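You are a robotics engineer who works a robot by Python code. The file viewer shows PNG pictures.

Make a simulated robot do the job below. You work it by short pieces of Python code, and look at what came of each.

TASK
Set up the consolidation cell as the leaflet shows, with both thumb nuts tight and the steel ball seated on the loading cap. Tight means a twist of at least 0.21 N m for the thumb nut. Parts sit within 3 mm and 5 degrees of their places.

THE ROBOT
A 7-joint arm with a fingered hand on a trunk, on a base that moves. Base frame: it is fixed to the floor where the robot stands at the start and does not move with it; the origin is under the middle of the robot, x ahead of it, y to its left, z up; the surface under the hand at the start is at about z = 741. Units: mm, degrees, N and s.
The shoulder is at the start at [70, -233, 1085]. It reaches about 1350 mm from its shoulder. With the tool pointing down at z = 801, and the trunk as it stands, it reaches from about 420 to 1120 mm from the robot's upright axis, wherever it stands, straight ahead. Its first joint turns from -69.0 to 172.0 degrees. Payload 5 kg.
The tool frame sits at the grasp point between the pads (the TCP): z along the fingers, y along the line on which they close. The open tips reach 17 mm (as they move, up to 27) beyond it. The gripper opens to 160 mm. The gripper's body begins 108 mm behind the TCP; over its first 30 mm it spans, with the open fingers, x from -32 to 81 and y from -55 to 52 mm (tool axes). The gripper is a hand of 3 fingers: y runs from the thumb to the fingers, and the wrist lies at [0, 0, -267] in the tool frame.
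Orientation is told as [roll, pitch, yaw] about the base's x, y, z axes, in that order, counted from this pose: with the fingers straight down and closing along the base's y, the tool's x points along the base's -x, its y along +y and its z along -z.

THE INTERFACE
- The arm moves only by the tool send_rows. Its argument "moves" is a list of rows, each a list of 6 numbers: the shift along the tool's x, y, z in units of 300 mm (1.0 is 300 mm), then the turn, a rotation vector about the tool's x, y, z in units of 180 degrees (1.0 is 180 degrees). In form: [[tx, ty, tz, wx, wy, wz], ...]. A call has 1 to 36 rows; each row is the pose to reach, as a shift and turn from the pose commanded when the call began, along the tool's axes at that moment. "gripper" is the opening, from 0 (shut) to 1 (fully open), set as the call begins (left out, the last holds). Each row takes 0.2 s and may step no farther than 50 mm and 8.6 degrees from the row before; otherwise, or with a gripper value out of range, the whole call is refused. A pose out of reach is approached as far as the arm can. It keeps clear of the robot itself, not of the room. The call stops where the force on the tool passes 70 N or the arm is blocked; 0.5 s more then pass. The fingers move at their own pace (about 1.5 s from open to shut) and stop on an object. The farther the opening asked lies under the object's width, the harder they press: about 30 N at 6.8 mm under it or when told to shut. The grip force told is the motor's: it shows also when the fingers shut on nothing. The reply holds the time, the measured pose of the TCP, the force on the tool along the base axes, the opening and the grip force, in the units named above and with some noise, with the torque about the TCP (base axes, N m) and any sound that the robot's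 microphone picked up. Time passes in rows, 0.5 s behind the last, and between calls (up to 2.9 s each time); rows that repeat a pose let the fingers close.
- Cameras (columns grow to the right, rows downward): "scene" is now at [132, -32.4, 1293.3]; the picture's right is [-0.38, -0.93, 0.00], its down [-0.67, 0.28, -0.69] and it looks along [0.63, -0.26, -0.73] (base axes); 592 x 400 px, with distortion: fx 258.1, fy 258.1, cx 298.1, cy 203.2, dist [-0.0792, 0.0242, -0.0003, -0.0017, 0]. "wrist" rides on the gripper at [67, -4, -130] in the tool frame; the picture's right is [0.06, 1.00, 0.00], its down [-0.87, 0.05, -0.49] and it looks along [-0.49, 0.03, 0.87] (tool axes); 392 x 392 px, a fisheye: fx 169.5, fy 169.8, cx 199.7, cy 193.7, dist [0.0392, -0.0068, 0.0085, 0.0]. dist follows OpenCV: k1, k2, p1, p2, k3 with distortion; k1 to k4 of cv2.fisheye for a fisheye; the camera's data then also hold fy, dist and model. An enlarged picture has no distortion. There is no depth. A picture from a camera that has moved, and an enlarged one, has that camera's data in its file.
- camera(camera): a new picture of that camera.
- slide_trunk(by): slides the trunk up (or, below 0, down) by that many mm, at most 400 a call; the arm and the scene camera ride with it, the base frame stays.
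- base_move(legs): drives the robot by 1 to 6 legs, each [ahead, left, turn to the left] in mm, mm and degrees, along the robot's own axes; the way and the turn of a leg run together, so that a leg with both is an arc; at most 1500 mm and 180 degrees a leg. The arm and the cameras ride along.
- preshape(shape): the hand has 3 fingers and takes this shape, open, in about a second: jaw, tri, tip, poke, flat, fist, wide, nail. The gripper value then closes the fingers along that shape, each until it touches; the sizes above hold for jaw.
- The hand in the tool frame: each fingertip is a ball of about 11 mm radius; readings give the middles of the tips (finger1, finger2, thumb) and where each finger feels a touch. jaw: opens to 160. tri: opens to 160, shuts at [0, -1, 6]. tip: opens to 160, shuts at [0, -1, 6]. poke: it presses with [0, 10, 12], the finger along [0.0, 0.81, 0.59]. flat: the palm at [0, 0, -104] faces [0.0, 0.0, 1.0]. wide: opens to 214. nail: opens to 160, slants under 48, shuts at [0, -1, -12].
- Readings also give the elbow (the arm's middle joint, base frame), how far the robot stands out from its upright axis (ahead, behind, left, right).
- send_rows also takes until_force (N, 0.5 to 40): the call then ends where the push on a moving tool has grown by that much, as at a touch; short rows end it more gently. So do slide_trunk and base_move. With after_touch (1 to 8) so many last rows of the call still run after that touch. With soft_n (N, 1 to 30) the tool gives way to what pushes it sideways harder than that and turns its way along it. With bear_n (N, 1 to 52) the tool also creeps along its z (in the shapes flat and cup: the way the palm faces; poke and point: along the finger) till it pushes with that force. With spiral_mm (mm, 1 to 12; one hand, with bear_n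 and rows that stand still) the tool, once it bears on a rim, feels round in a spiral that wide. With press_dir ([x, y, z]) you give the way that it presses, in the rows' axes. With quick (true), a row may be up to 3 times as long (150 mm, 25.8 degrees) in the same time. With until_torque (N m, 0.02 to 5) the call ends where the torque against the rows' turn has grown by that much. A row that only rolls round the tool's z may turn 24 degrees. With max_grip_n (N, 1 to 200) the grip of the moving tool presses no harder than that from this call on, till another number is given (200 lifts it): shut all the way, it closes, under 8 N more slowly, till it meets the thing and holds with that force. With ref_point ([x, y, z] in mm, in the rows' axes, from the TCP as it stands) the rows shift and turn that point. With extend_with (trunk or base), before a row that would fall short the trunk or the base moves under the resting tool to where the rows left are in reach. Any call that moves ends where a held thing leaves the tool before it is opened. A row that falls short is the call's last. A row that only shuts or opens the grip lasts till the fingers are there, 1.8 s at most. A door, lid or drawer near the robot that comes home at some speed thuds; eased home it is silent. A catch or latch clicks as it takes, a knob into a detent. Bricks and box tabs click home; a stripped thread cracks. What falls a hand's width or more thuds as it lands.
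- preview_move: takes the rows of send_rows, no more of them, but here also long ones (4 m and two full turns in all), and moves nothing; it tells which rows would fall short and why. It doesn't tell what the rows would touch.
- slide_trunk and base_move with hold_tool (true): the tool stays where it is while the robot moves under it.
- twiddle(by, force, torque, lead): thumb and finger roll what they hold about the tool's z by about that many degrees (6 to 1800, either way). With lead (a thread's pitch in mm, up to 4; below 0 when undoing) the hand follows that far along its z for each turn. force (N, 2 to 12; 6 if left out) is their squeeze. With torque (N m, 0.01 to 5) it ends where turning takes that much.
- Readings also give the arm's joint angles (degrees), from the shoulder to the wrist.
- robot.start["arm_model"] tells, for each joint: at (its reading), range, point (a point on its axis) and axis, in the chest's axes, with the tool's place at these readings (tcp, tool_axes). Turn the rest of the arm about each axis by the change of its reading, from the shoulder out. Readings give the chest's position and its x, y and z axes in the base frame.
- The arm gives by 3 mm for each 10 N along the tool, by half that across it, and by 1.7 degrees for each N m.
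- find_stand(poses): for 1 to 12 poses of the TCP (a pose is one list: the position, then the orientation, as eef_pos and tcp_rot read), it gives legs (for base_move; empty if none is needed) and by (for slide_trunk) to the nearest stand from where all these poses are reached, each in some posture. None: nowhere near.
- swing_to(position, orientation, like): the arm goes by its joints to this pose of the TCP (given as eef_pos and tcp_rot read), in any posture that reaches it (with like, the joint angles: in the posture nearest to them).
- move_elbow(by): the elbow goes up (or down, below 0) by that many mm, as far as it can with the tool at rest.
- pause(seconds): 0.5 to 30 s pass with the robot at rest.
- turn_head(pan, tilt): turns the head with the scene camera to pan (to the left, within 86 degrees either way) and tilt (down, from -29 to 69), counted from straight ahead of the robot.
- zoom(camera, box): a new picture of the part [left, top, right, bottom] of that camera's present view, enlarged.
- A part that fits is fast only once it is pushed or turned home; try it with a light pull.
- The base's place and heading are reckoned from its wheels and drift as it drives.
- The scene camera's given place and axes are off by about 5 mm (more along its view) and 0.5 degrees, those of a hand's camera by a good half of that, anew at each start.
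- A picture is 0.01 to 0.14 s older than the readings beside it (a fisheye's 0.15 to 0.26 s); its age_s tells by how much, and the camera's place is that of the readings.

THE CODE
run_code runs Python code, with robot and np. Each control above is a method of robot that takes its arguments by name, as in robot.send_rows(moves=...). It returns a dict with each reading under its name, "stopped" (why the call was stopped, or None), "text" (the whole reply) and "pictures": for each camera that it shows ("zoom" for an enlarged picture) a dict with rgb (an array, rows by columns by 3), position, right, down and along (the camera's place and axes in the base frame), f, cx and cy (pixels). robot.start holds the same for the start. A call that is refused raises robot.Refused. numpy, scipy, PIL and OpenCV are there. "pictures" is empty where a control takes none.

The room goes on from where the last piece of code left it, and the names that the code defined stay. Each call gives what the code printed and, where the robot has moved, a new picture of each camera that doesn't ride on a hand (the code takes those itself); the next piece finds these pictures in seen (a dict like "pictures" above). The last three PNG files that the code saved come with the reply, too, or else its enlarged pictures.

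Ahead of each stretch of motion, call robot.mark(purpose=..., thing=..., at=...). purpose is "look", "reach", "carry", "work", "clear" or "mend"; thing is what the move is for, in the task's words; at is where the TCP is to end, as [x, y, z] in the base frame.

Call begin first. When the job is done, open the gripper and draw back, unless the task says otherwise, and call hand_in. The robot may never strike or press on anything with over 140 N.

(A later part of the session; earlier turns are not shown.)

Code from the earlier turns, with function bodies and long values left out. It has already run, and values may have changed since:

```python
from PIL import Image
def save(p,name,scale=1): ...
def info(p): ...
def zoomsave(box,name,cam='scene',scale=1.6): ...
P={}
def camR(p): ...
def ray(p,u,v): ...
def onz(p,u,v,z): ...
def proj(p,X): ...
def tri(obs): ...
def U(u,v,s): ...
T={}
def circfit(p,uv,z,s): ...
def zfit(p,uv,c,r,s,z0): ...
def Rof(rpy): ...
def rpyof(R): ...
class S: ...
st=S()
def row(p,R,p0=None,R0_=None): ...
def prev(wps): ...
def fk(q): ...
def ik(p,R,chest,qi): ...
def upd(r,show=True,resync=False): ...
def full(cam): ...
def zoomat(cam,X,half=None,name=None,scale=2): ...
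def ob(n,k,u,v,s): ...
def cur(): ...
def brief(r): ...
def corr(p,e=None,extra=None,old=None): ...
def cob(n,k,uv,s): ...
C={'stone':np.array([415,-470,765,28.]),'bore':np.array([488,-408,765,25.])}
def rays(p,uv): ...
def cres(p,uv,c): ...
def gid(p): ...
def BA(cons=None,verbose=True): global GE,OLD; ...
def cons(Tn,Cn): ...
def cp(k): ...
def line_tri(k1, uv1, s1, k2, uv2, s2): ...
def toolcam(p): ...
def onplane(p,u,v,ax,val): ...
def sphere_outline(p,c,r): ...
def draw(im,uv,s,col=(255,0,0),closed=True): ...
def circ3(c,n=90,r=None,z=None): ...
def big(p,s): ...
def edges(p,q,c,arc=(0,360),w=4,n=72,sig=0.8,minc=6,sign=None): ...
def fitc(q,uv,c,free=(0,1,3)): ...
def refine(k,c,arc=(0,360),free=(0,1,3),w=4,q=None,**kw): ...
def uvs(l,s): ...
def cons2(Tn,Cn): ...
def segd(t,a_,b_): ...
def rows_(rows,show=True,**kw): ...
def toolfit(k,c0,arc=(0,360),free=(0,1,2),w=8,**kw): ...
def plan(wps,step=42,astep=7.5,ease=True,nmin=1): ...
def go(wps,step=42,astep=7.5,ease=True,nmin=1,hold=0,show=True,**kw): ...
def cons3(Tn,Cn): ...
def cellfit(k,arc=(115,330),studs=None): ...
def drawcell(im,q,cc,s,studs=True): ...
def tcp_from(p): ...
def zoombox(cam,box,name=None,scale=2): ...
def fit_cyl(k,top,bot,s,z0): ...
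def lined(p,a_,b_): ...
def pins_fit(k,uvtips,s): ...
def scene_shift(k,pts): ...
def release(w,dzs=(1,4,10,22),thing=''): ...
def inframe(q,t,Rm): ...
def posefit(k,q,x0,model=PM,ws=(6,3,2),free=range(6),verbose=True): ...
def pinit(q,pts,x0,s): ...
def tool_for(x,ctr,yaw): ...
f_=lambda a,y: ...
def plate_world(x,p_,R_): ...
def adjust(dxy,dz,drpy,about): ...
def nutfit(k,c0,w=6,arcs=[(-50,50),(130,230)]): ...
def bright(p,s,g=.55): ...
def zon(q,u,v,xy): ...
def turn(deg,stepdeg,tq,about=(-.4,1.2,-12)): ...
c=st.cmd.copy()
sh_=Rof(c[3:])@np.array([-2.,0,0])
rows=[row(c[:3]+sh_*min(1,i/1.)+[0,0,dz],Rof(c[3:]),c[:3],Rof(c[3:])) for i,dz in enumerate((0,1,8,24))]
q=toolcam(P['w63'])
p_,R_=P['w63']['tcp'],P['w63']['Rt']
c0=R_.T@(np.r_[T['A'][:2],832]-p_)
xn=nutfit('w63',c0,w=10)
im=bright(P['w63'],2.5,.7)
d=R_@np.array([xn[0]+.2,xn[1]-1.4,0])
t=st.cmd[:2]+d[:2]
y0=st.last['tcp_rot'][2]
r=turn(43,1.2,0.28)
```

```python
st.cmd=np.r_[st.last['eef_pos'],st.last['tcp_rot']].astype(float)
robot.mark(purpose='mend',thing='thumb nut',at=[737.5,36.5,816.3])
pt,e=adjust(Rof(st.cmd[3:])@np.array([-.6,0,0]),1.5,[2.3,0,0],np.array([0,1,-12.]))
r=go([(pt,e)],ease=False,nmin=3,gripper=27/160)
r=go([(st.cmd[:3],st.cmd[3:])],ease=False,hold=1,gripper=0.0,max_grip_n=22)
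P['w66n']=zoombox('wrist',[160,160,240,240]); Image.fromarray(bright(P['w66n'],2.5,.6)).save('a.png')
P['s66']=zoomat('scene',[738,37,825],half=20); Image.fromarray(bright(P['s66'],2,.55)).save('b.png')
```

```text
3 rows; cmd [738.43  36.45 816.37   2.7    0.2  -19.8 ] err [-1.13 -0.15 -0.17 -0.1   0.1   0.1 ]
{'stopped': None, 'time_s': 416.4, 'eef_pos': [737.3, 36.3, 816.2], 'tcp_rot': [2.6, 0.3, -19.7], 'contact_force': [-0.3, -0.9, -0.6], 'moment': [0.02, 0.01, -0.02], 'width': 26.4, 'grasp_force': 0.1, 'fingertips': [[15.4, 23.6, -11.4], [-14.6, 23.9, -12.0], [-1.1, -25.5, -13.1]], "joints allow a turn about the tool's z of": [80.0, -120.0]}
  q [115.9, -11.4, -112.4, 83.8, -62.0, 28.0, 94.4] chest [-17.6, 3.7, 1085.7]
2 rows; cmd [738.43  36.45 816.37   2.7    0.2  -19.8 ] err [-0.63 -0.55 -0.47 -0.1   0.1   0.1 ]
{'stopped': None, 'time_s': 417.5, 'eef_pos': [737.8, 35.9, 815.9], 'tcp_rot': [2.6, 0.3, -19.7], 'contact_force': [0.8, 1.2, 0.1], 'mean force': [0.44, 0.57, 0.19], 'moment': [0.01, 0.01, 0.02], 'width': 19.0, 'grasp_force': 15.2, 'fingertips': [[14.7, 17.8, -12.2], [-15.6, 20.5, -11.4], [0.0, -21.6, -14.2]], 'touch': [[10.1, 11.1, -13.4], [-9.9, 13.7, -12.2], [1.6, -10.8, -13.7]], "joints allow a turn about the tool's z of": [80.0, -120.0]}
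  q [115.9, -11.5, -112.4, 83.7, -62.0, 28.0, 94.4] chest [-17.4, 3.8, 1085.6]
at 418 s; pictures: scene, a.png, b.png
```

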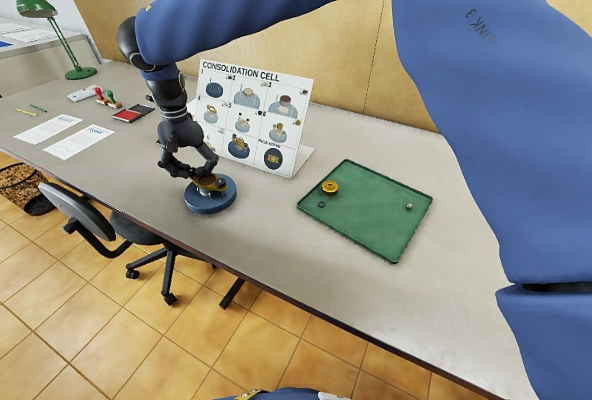

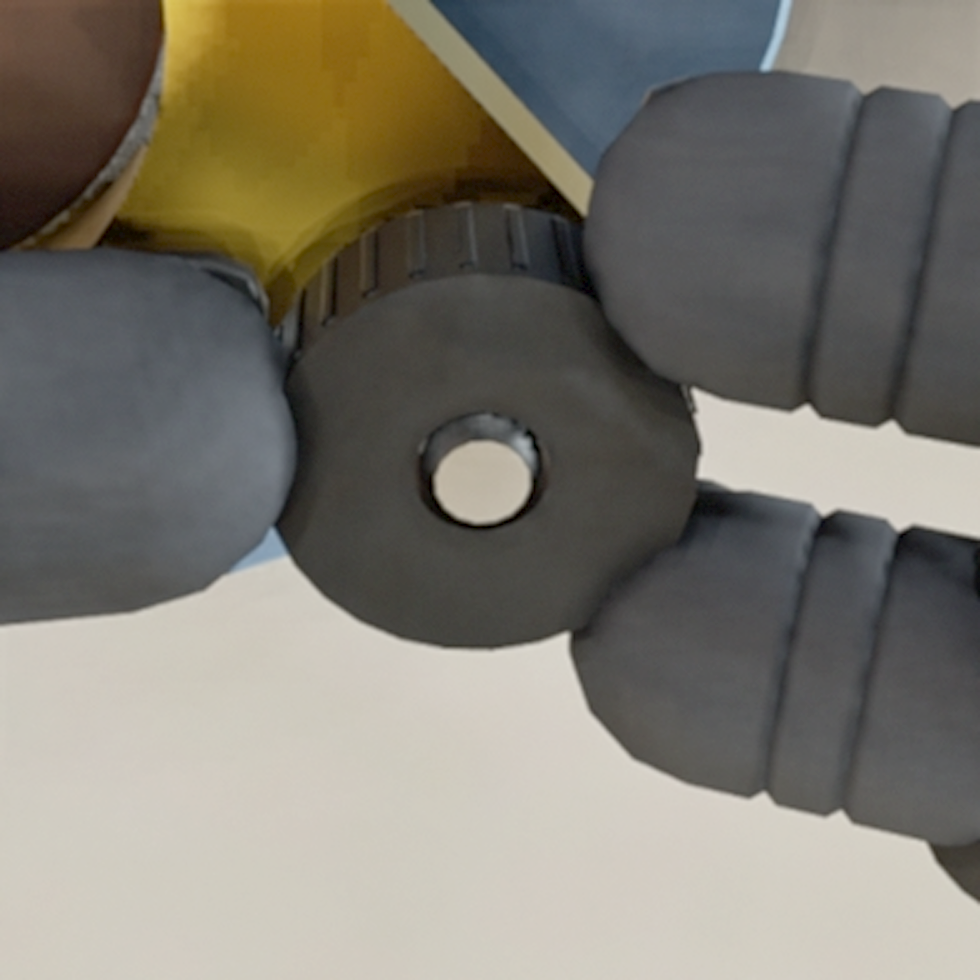

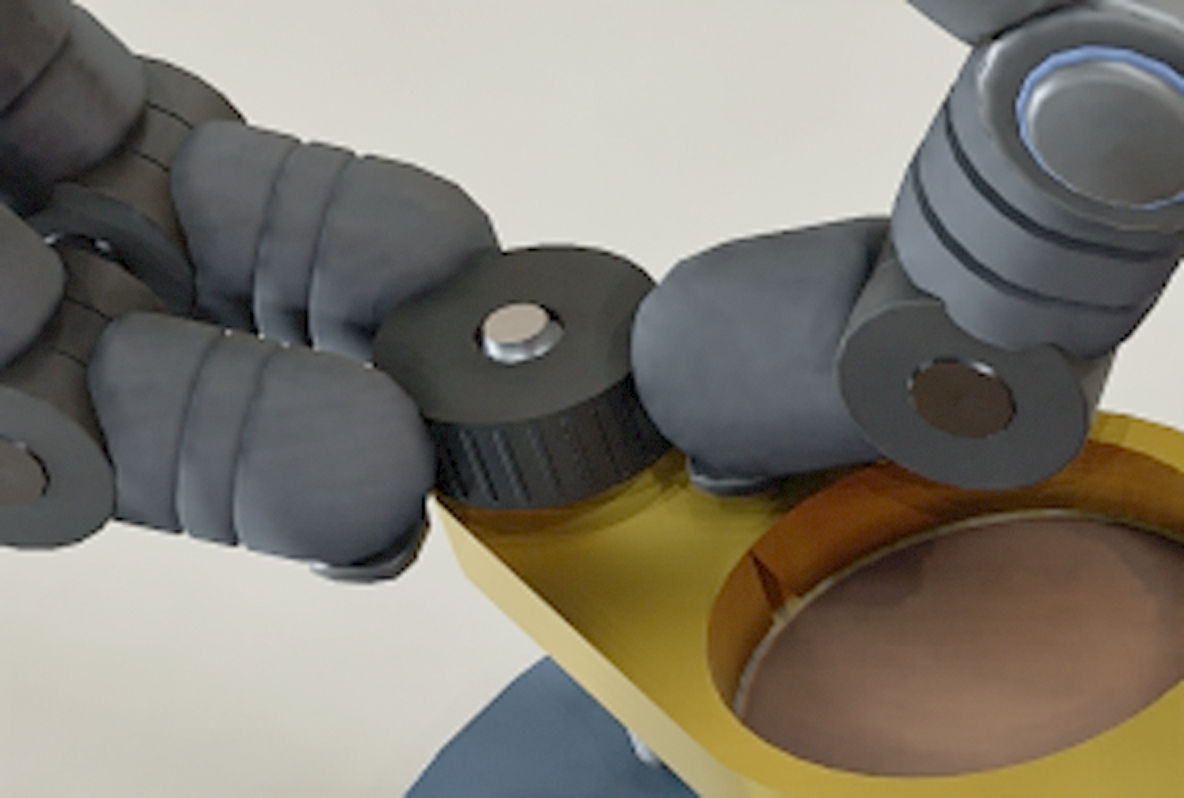

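```python
import inspect
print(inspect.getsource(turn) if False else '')
robot.mark(purpose='work',thing='thumb nut',at=[738.4,36.5,816.4])
r=turn(40,1.2,0.28)
print(r['text'])
```

```text
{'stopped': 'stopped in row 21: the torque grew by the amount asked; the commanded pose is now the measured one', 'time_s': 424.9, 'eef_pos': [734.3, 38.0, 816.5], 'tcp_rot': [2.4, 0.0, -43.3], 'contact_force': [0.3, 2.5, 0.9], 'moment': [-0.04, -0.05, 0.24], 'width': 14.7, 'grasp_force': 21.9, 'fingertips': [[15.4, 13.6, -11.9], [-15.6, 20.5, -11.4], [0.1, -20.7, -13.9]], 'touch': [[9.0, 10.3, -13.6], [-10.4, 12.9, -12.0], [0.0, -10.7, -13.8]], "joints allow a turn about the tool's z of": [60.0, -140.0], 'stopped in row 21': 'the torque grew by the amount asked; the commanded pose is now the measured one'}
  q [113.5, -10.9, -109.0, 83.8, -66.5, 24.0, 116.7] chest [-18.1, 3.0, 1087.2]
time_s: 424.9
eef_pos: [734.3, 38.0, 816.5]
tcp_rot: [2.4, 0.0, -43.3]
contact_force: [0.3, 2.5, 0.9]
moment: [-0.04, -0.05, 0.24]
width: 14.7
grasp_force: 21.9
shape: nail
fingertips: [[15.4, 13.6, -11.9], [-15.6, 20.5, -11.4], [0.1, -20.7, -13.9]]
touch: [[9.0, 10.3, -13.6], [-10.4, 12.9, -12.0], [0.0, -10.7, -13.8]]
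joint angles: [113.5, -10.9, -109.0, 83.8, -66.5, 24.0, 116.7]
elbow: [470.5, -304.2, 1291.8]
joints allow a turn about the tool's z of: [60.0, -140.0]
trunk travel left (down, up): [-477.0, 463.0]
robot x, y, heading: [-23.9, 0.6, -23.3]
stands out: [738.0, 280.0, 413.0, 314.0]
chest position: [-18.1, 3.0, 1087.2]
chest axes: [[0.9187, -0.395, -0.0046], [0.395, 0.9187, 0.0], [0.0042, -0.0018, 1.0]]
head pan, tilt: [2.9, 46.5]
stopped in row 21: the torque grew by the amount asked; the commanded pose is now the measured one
at 425 s; pictures: scene
```

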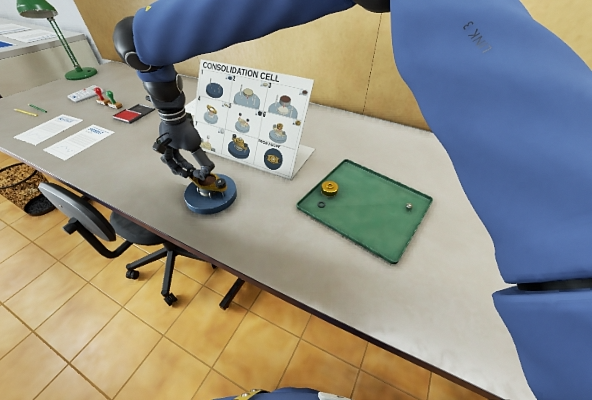

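```python
st.cmd=np.r_[st.last['eef_pos'],st.last['tcp_rot']].astype(float)
print(st.cmd)
P['z1']=zoomat('scene',np.array([700,2,800.]),45,'z1')
P['z2']=zoomat('scene',np.array([592.7,-334.5,770.]),25,'z2')
import inspect
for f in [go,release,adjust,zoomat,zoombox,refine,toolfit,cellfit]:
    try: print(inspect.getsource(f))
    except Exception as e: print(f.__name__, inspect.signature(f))
```

```text
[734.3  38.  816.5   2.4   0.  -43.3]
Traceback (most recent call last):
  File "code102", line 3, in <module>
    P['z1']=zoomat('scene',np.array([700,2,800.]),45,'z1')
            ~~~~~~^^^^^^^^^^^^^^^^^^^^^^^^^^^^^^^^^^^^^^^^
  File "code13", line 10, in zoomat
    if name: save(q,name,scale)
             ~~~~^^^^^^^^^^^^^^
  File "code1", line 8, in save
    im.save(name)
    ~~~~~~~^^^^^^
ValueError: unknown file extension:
at 425 s; pictures: 371_zoom.png
```

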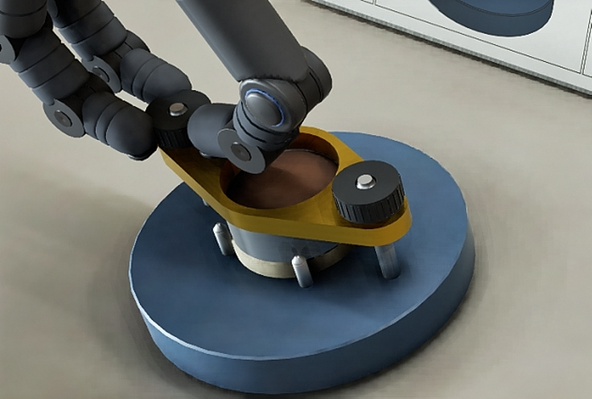

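```python
P['z1']=zoomat('scene',np.array([700,2,800.]),45,'z1.png')
P['z2']=zoomat('scene',np.array([592.7,-334.5,770.]),25,'z2.png')
print(T); print(C)
```

```text
{'studA_top': array([733.2 ,  35.35, 841.16]), 'studB_top': array([657.01, -33.47, 841.98]), 'studA_bot': array([733.85,  35.84, 786.39]), 'studB_bot': array([657.39, -33.02, 786.95]), 'p1_top': array([726.28,  -0.25, 802.72]), 'p2_top': array([696.79,  31.92, 802.36]), 'p3_top': array([663.92,   2.47, 802.75]), 'p1_bot': array([726.92,  -0.18, 787.07]), 'p2_bot': array([697.19,  32.27, 786.64]), 'p3_bot': array([664.32,   2.82, 786.67]), 'A': array([738.66,  37.37, 833.25]), 'B': array([662.24, -33.17, 833.25]), 'Ab': array([738.9 ,  37.67, 777.69]), 'Bb': array([662.38, -32.91, 777.61]), 'p1b': array([732.74,   1.29, 777.64]), 'p2b': array([702.28,  34.08, 777.7 ]), 'p3b': array([669.26,   3.9 , 777.64]), 'h1': array([ 512.61, -456.27,  763.81]), 'h2': array([ 458.3 , -367.63,  763.98]), 'n1': array([ 529.89, -509.53,  768.97]), 'n2': array([ 424.85, -330.93,  769.05]), 'ball': array([ 450.74, -523.94,  762.98]), 'cap': array([ 592.7 , -334.51,  781.79]), 'wash': array([ 552.64, -290.52,  756.88])}
{'stone': array([ 413.69, -474.92,  762.38,   28.13]), 'bore': array([ 485.39, -411.92,  763.87,   25.33]), 'stone2': array([ 439.46, -460.11,  762.44,   28.06]), 'base': array([700.52,   2.17, 777.13,  74.82]), 'held': array([705.46,   0.97, 851.42,  27.9 ]), 'ring': array([ 623.98, -425.51,  771.1 ,   28.24]), 'capc': array([ 595.64, -336.09,  773.67,   25.13]), 'soil': array([ 622.46, -424.21,  774.05,   25.04])}
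at 425 s; pictures: z1.png, z2.png
```

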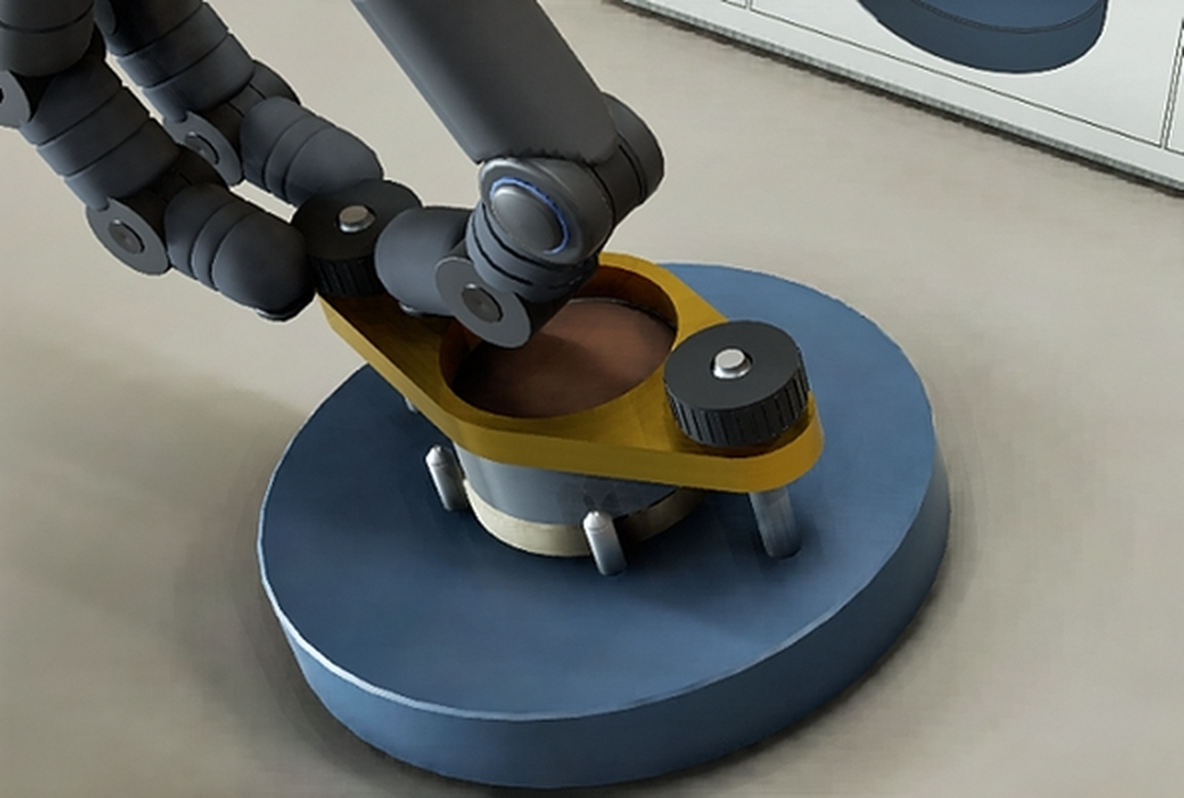

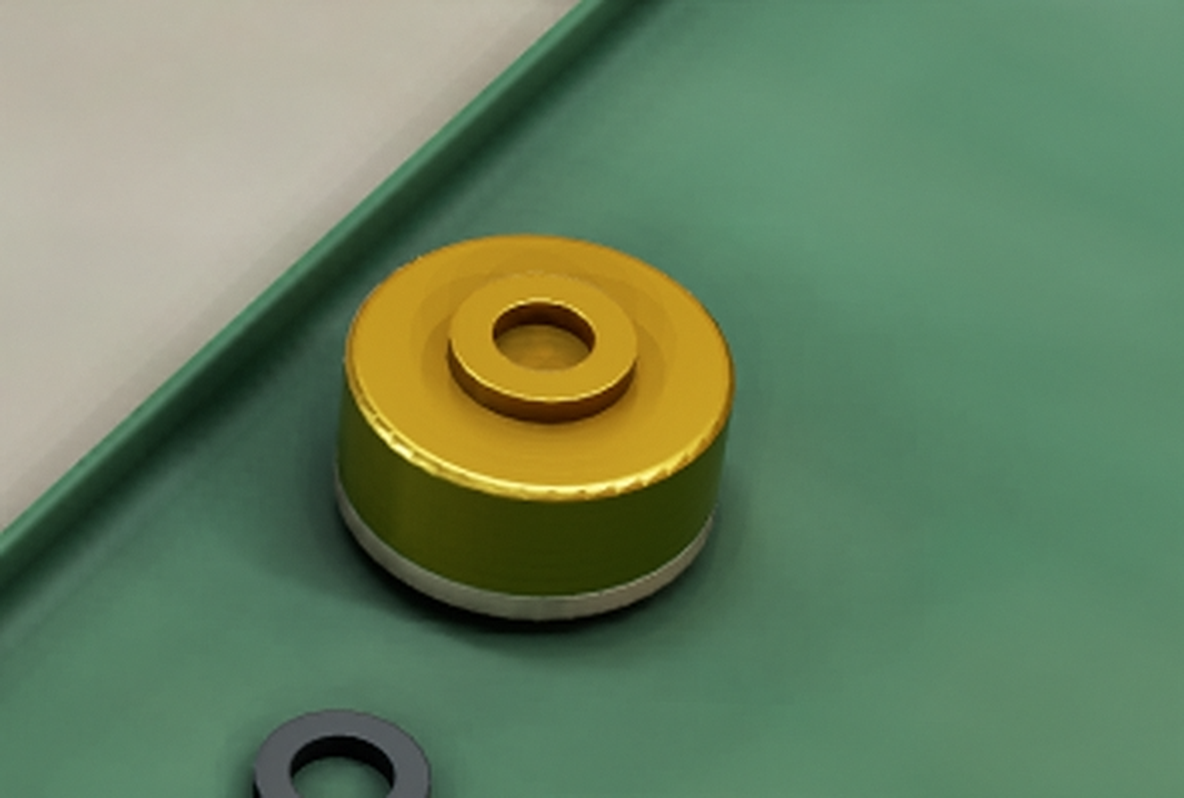

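```python
r=release(33,dzs=(0,1,5,14,28),thing='thumb nut')
print(st.cmd)
robot.mark(purpose='reach',thing='loading cap',at=[592.7,-334.5,764.7])
r=go([([680,-25,868],-25),([565,-190,860],10),([585,-310,825],30),([592.7,-334.5,800],32)],gripper=57/160,max_grip_n=10)
r=robot.pause(0.5); upd(r)
P['c1']=zoombox('wrist',[120,110,290,280],'c1.png')
```

```text
None 34.3 [0.6, 0.0, 0.4]
[734.3  38.  844.5   2.4   0.  -43.3]
13 rows; cmd [ 592.7 -334.5  800.     0.     0.    32. ] err [ 0.3 -0.9  0.9  0.1 -0.2 -0.3]
{'stopped': None, 'time_s': 430.3, 'eef_pos': [593.0, -335.4, 800.9], 'tcp_rot': [0.1, -0.2, 31.7], 'contact_force': [0.3, 0.0, 0.2], 'moment': [0.02, 0.02, 0.02], 'width': 56.6, 'grasp_force': 0.0, 'fingertips': [[15.0, 37.6, -4.8], [-14.5, 39.1, -5.2], [-1.1, -39.9, -5.3]], "joints allow a turn about the tool's z of": [140.0, -210.0]}
  q [122.6, 22.3, -125.8, 112.5, -58.4, 19.4, 31.2] chest [-19.8, -0.6, 1088.1]
Traceback (most recent call last):
  File "code104", line 5, in <module>
    r=robot.pause(0.5); upd(r)
TypeError: Robot.__getattr__.<locals>.call() takes 0 positional arguments but 1 was given
at 430 s; pictures: scene
```

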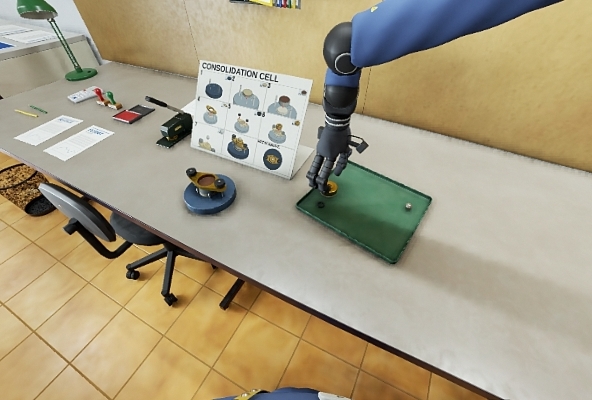

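```python
P['c1']=zoombox('wrist',[120,110,290,280],'c1.png')
P['c1s']=zoomat('scene',np.array([700,2,800.]),45,'c1s.png')
q=corr(P['c1'])
im=bright(P['c1'],2,0.8)
for c in ([592.7,-334.5,778,24.8],[592.7,-334.5,781.8,12],[592.7,-334.5,781.8,6.3],[592.7,-334.5,753.2,24.8]):
    draw(im,proj(q,circ3(c)),2)
im.save('c1o.png') if hasattr(im,'save') else print(type(im))
```

```text
<class 'numpy.ndarray'>
at 430 s; pictures: c1.png, c1s.png
```

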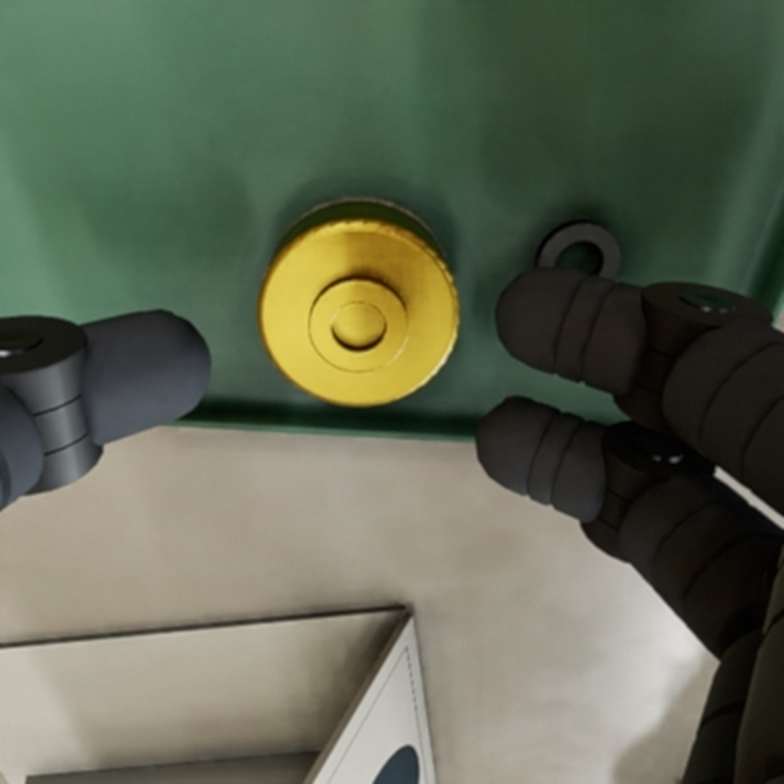

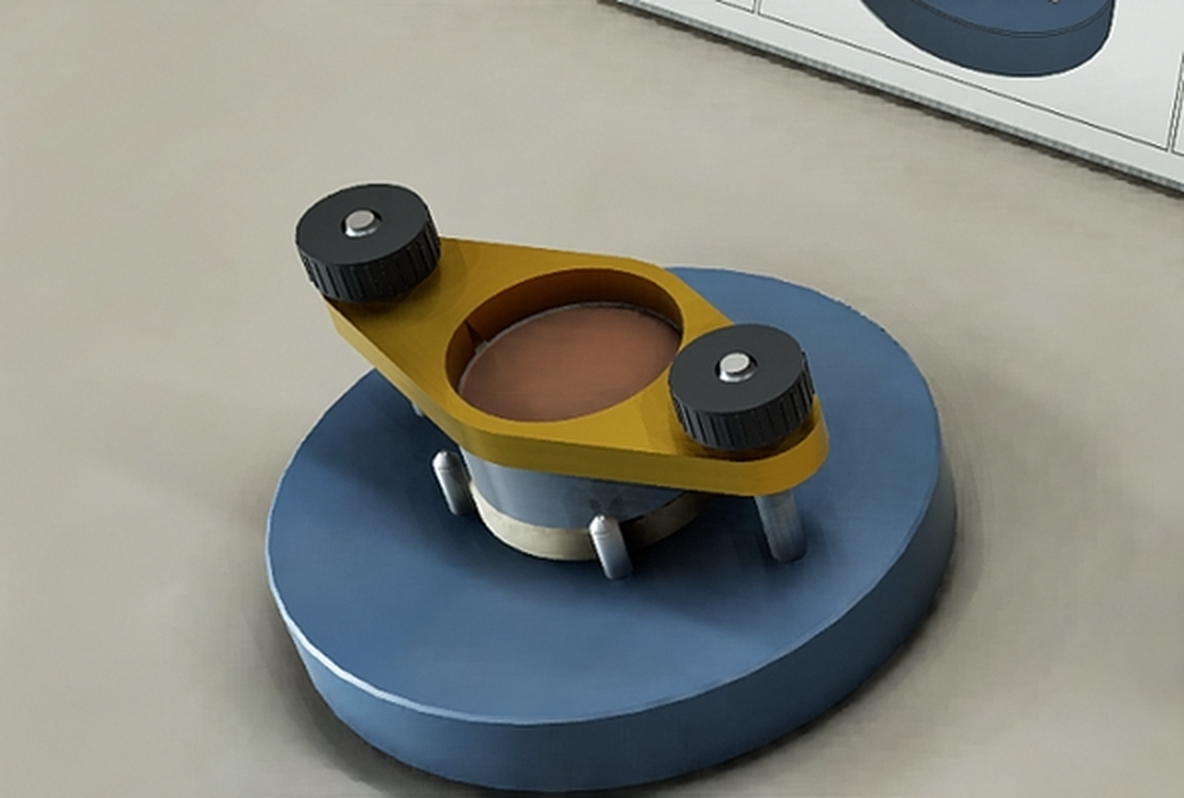

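```python
from PIL import Image
import cv2
P['c2']=zoombox('wrist',[165,150,235,220],'c2.png')
q=corr(P['c2'])
im=bright(P['c2'],2,0.9)
for c in ([592.7,-334.5,778,24.8],[592.7,-334.5,781.8,12],[592.7,-334.5,781.8,6.3],[592.7,-334.5,753.2,24.8]):
    draw(im,proj(q,circ3(c)),2)
Image.fromarray(im).save('c2o.png')
print(P['c2']['tcp'])
```

```text
[ 594.26 -333.64  801.33]
at 430 s; pictures: c2.png, c2o.png
```

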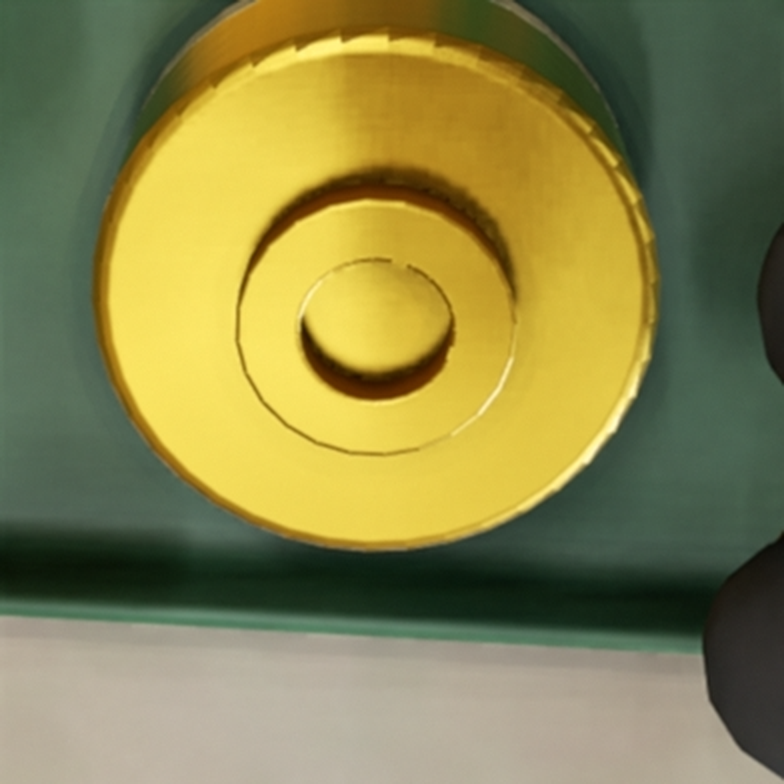

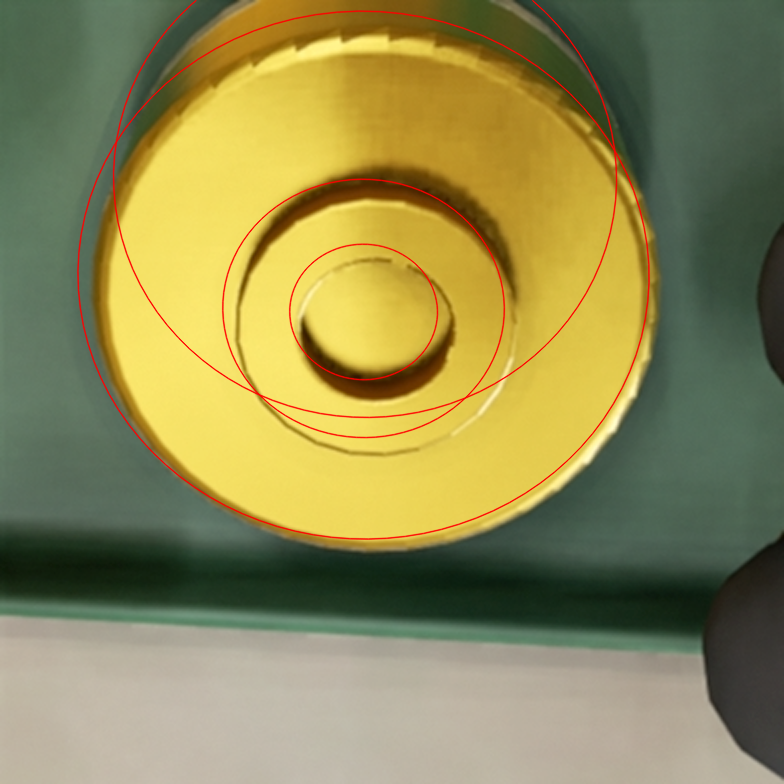

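```python
p=P['c2']; qt=toolcam(p); q=corr(p)
print(st.last['eef_pos'],st.last['tcp_rot'])
for nm,(u,v) in {'L':(237,330),'R':(516,325),'T':(377,199),'Bo':(377,455)}.items():
    uu,vv=U(u,v,2)
    print(nm,onplane(qt,uu,vv,2,800.9-781.8),onz(q,uu,vv,781.8))
c=refine('c2',np.array([594.0,-332.7,777.5,24.8]),arc=(-60,125),free=(0,1,3),w=6)
print(c)
```

```text
[593.0, -335.4, 800.9] [0.1, -0.2, 31.7]
L [ -0.26 -10.63  19.1 ] [ 600.25 -342.41  781.8 ]
R [ 1.7  13.13 19.1 ] [ 586.08 -323.15  781.8 ]
T [12.28  0.59 19.1 ] [ 583.65 -339.44  781.8 ]
Bo [-11.63   2.06  19.1 ] [ 603.3  -325.57  781.8 ]
(array([ 593.74, -332.29,  777.5 ,   24.3 ]), array([[ 49.78, 144.84],
       [ 50.21, 155.89],
       [ 51.79, 166.77],
       [ 71.49, 217.58],
       [ 86.12, 234.14],
       [ 94.31, 241.61],
       [103.28, 248.15],
       [112.67, 254.09],
       [122.45, 259.41],
       [132.74, 263.71],
       [142.88, 268.69],
       [153.8 , 271.53],
       [164.9 , 273.62],
       [176.12, 274.89],
       [187.41, 275.03],
       [198.7 , 274.86],
       [209.88, 273.41],
       [220.95, 271.4 ],
       [231.77, 268.35],
       [242.33, 264.6 ],
       [252.53, 260.05],
       [262.44, 254.94],
       [271.53, 248.55],
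       [280.79, 242.41],
       [288.78, 234.75],
       [296.76, 227.08],
       [303.44, 218.29],
       [309.73, 209.23],
       [315.27, 199.67],
       [319.38, 189.42],
       [324.97, 168.07]]), array([ 0.12,  0.29,  0.59, -1.4 , -1.66, -0.73, -0.89, -0.26, -0.23,  0.11,  0.29,  0.32,  0.61, -0.65, -0.48, -0.4 , -0.34,  0.  , -0.19,  0.06,  0.04,
        0.23,  0.32,  0.41,  0.26,  0.75,  0.05,  0.41, -0.13,  0.09, -0.16, -0.49, -0.23, -1.5 ,  0.02]))
at 430 s; pictures: none, as the robot has not moved
```

```python
r=go([([593.0,-334.3,763.3],32)],step=14,until_force=6)
r=rows_([[0]*6]*1,gripper=0.0,max_grip_n=10)
print(r['text'])
```

```text
4 rows; cmd [ 593.  -334.3  763.3    0.     0.    32. ] err [ 0.7  0.5  0.2  0.1 -0.2 -0.3]
{'stopped': None, 'time_s': 432.8, 'eef_pos': [593.7, -333.8, 763.5], 'tcp_rot': [0.1, -0.2, 31.7], 'contact_force': [-0.2, 0.9, 0.6], 'moment': [-0.01, -0.01, 0.0], 'width': 56.6, 'grasp_force': 0.0, 'fingertips': [[15.0, 37.6, -4.8], [-14.5, 39.1, -5.2], [-1.1, -39.9, -5.3]], "joints allow a turn about the tool's z of": [140.0, -210.0]}
  q [120.1, 21.7, -127.0, 112.4, -56.9, 16.5, 31.5] chest [-19.2, 0.7, 1087.1]
{'stopped': None, 'time_s': 434.3, 'eef_pos': [592.9, -334.0, 762.0], 'tcp_rot': [0.1, -0.2, 31.7], 'contact_force': [-0.4, -0.1, 0.2], 'mean force': [-0.16, -0.16, -0.07], 'moment': [0.03, 0.01, 0.0], 'width': 43.1, 'grasp_force': 9.6, 'fingertips': [[15.8, 29.4, -12.2], [-15.1, 28.2, -12.1], [0.5, -35.0, -11.9]], 'touch': [[10.7, 20.8, -12.2], [-10.3, 20.9, -12.0], [0.5, -26.3, -11.1]], "joints allow a turn about the tool's z of": [140.0, -210.0]}
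  q [120.0, 21.7, -127.0, 112.4, -56.9, 16.5, 31.5] chest [-19.1, 0.6, 1087.1]
time_s: 434.3
eef_pos: [592.9, -334.0, 762.0]
tcp_rot: [0.1, -0.2, 31.7]
contact_force: [-0.4, -0.1, 0.2]
mean force: [-0.16, -0.16, -0.07]
moment: [0.03, 0.01, 0.0]
width: 43.1
grasp_force: 9.6
shape: nail
fingertips: [[15.8, 29.4, -12.2], [-15.1, 28.2, -12.1], [0.5, -35.0, -11.9]]
touch: [[10.7, 20.8, -12.2], [-10.3, 20.9, -12.0], [0.5, -26.3, -11.1]]
joint angles: [120.0, 21.7, -127.0, 112.4, -56.9, 16.5, 31.5]
elbow: [309.4, -588.0, 1335.5]
joints allow a turn about the tool's z of: [140.0, -210.0]
trunk travel left (down, up): [-477.0, 463.0]
robot x, y, heading: [-23.9, 0.6, -23.3]
stands out: [784.0, 280.0, 280.0, 509.0]
chest position: [-19.1, 0.6, 1087.1]
chest axes: [[0.9188, -0.3948, -0.0048], [0.3948, 0.9188, 0.0028], [0.0033, -0.0045, 1.0]]
head pan, tilt: [2.9, 46.5]
at 434 s; pictures: scene
```

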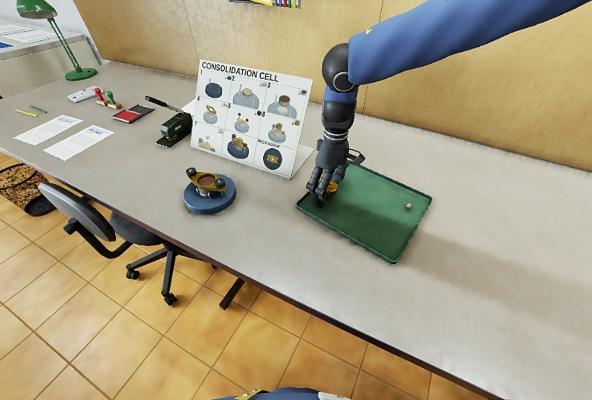

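```python
P['c3']=zoombox('wrist',[140,150,260,270],'c3.png')
robot.mark(purpose='carry',thing='loading cap',at=[700.7,1.8,815.5])
r=go([([593.0,-334.3,790],32)],step=10,gripper=0.0,max_grip_n=14)
P['c4']=zoombox('wrist',[140,150,260,270],'c4.png')
P['c4s']=zoomat('scene',np.array([592.7,-334.5,790.]),40,'c4s.png')
```

```text
4 rows; cmd [ 593.  -334.3  790.     0.     0.    32. ] err [-2.3  1.3 -1.   0.1 -0.2 -0.3]
{'stopped': None, 'time_s': 435.5, 'eef_pos': [590.7, -333.0, 789.0], 'tcp_rot': [0.1, -0.2, 31.7], 'contact_force': [0.1, -0.2, -3.0], 'moment': [-0.01, 0.02, 0.01], 'width': 43.0, 'grasp_force': 14.2, 'fingertips': [[14.5, 27.6, -12.3], [-15.1, 28.2, -12.1], [0.5, -35.0, -11.9]], 'touch': [[12.1, 21.2, -12.1], [-12.0, 21.0, -12.1], [-0.4, -26.5, -11.5]], "joints allow a turn about the tool's z of": [140.0, -210.0]}
  q [122.1, 22.0, -126.3, 112.7, -57.6, 18.5, 31.7] chest [-19.7, -0.2, 1086.2]
at 436 s; pictures: scene, c3.png, c4.png, c4s.png
```

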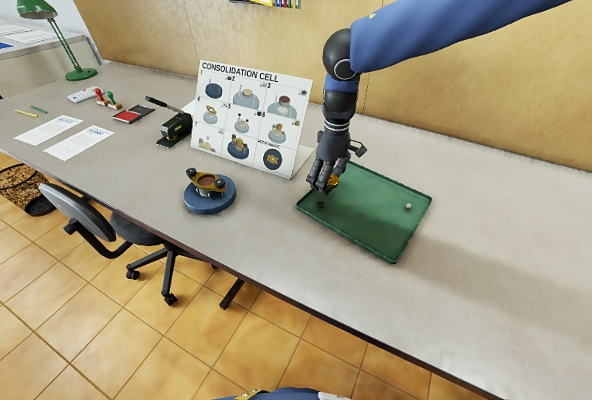

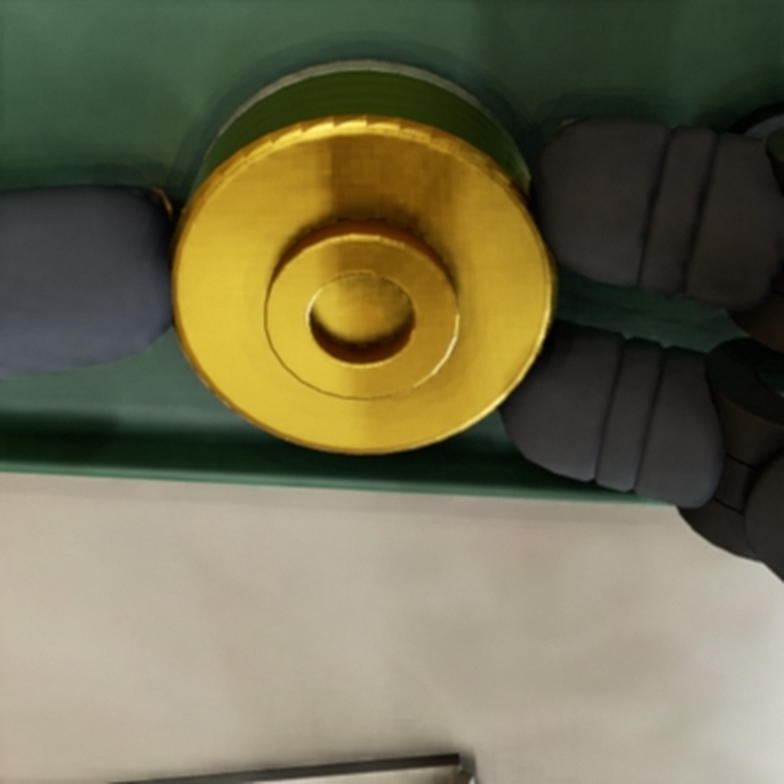

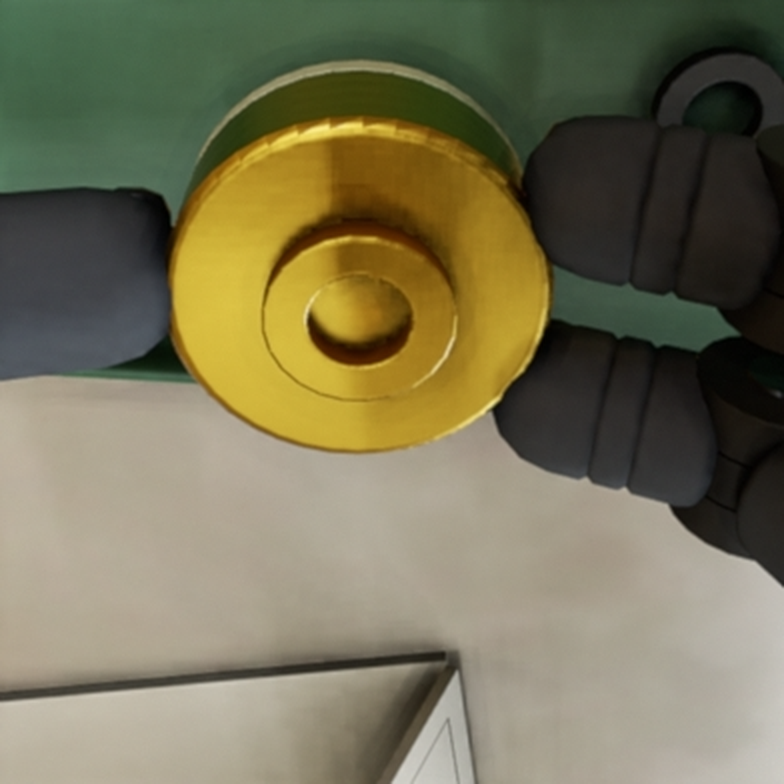

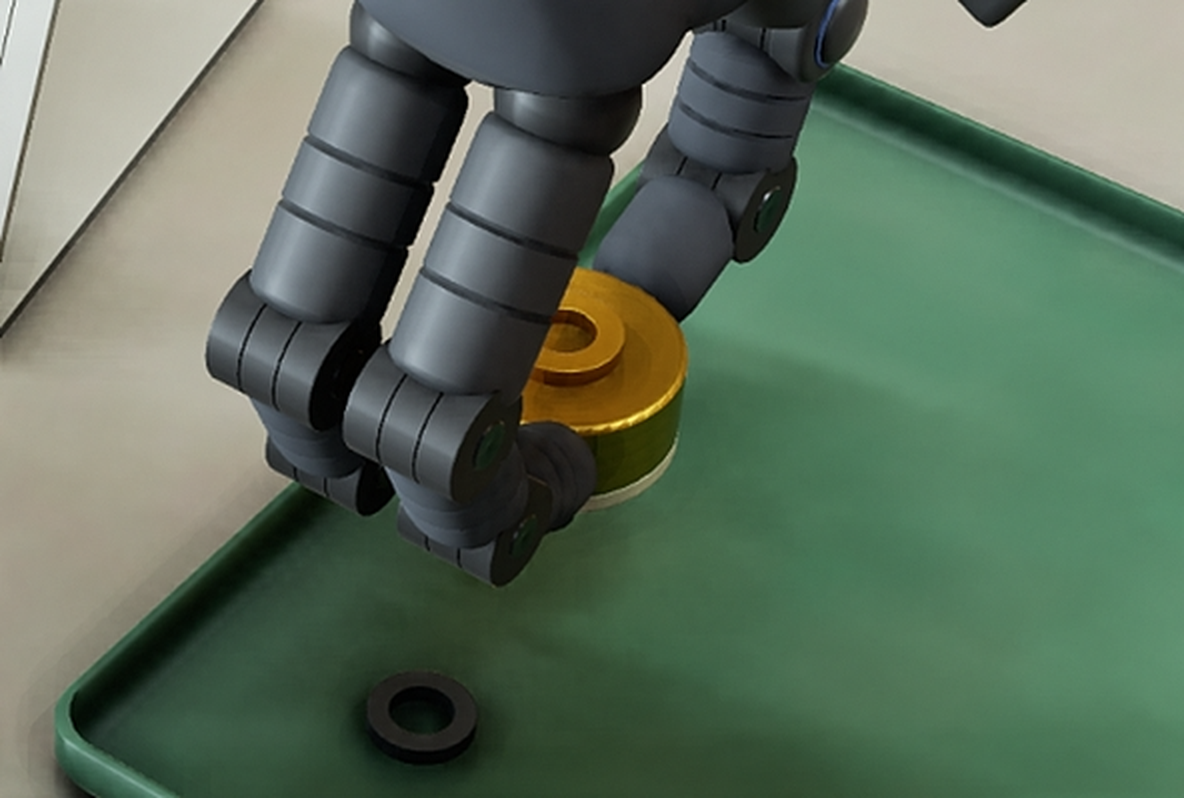

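```python
from scipy.optimize import least_squares
from scipy.spatial.transform import Rotation as Rot
from scipy.ndimage import map_coordinates, gaussian_filter
def edgepts(key,q,c,arc,w=6,sign=0,n=None,R=np.eye(3),org=np.zeros(3),chan=None):
    p=P[key]; rgb=p['rgb'].astype(float)
    g=rgb.sum(2) if chan is None else rgb@np.array(chan,float)
    g=gaussian_filter(g,0.7)
    a=np.radians(np.arange(arc[0],arc[1]+0.1,4))
    def pts(rr): return (np.c_[c[0]+rr*np.cos(a),c[1]+rr*np.sin(a),np.full(len(a),c[2])])@R.T+org
    uv=np.array(proj(q,pts(c[3]))); uv2=np.array(proj(q,pts(c[3]+0.5)))
    nrm=uv2-uv; nrm/=np.linalg.norm(nrm,axis=1)[:,None]
    s=np.arange(-w,w+0.01,0.1); out=[]
    for u,nn in zip(uv,nrm):
        prof=map_coordinates(g,[u[1]+s*nn[1],u[0]+s*nn[0]],order=1)
        d=np.gradient(prof)
        k=np.argmax(np.abs(d) if sign==0 else sign*d)
        out.append(u+s[k]*nn)
    return np.array(out)
def ray(q,u,v): 
    return onplane(q,u,v,2,0.)
res={}
for key in ('c3','c4'):
    qt=toolcam(P[key])
    im=bright(P[key],2,0.9)
    e1=edgepts(key,qt,[0,-1.2,-15.5,24.4],(100,260),w=6,sign=-1,chan=[1,0.5,-1.5])
    e2=edgepts(key,qt,[0,-1.2,8.8,24.4],(-50,50),w=5,sign=-1)
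    for e in (e1,e2):
        for u in e: cv2.circle(im,tuple(np.int32(np.round(u*2+0.5))),2,(255,0,0),-1)
    Image.fromarray(im).save(key+'o.png')
    for e,z in ((e1,-15.5),(e2,8.8)):
        X=np.array([onplane(qt,u,v,2,z) for u,v in e])
        f=least_squares(lambda x:np.hypot(X[:,0]-x[0],X[:,1]-x[1])-24.4,[0,0],loss='soft_l1',f_scale=0.1)
        f2=least_squares(lambda x:np.hypot(X[:,0]-x[0],X[:,1]-x[1])-x[2],[0,0,24],loss='soft_l1',f_scale=0.1)
        print(key,z,f.x,f2.x,np.std(f2.fun))
```

```text
Traceback (most recent call last):
  File "code110", line 20, in ray
    return onplane(q,u,v,2,0.)
  File "code20", line 6, in onplane
    d=ray(p,u,v); o=np.array(p['position'],float); return o+d*(val-o[ax])/d[ax]
  File "code110", line 20, in ray
    return onplane(q,u,v,2,0.)
  File "code20", line 6, in onplane
    d=ray(p,u,v); o=np.array(p['position'],float); return o+d*(val-o[ax])/d[ax]
RecursionError: maximum recursion depth exceeded
at 436 s; pictures: c3o.png
```

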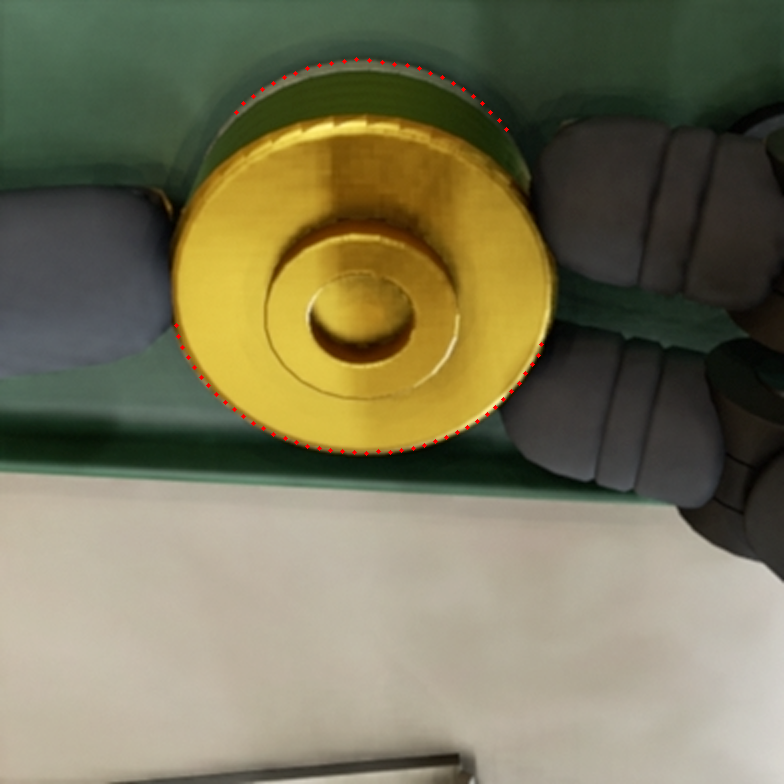

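```python
def ray(p,u,v):
    d=np.array(p['right'],float)*(u-p['cx'])/p['f']+np.array(p['down'],float)*(v-p['cy'])/p.get('fy',p['f'])+np.array(p['along'],float)
    return d/np.linalg.norm(d)
qt=toolcam(P['c3']); print({k:v for k,v in qt.items() if k!='rgb'})
X=np.array([[10,5,-15.],[ -20,-20,-15]]); uv=proj(qt,X); print([onplane(qt,u,v,2,-15) for u,v in uv])
def capfit(key,zt=-15.3,zb=8.8,c=(0,-1.2),show=True):
    qt=toolcam(P[key])
    im=bright(P[key],2,0.9)
    sc=P[key]['f']/P['c3']['f']
    e1=edgepts(key,qt,[c[0],c[1],zt,24.4],(100,260),w=6*sc,sign=-1,chan=[1,0.5,-1.5])
    e2=edgepts(key,qt,[c[0],c[1],zb,24.4],(-56,56),w=4*sc,sign=-1)
    for e in (e1,e2):
        for u in e: cv2.circle(im,tuple(np.int32(np.round(u*2+0.5))),2,(255,0,0),-1)
    if show: Image.fromarray(im).save(key+'o.png')
    out=[]
    for e,z in ((e1,zt),(e2,zb)):
        X=np.array([onplane(qt,u,v,2,z) for u,v in e])
        f=least_squares(lambda x:np.hypot(X[:,0]-x[0],X[:,1]-x[1])-24.4,[0,0],loss='soft_l1',f_scale=0.1)
        f2=least_squares(lambda x:np.hypot(X[:,0]-x[0],X[:,1]-x[1])-x[2],[0,0,24],loss='soft_l1',f_scale=0.1)
        print(key,z,f.x,f2.x,np.std(f2.fun)); out.append(f.x)
    return out
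capfit('c3'); capfit('c4')
```

```text
{'position': array([  65.77,   -2.45, -124.31]), 'right': array([ 0.06,  1.  , -0.  ]), 'down': array([-0.87,  0.05, -0.49]), 'along': array([-0.49,  0.04,  0.87]), 'f': 499.5, 'cx': 194.6, 'cy': 139.4, 'age_s': 0.229, 'cam': 'wrist', 'tcp': array([ 593.08, -334.05,  761.88]), 'Rt': array([[-0.85, -0.53, -0.  ],
       [-0.53,  0.85,  0.  ],
       [-0.  ,  0.  , -1.  ]])}
[array([ 10.,   5., -15.]), array([-20., -20., -15.])]
c3 -15.3 [ 0.65 -1.34] [ 0.36 -1.36 24.17] 0.11571226474540605
c3 8.8 [ 0.36 -1.41] [-0.66 -1.44 25.29] 0.053233131410864803
c4 -15.3 [ 0.71 -2.03] [ 0.85 -2.05 24.52] 0.1618288696017661
c4 8.8 [ 0.35 -2.07] [-0.71 -2.06 25.34] 0.07114804572451247
at 436 s; pictures: c3o.png, c4o.png
```

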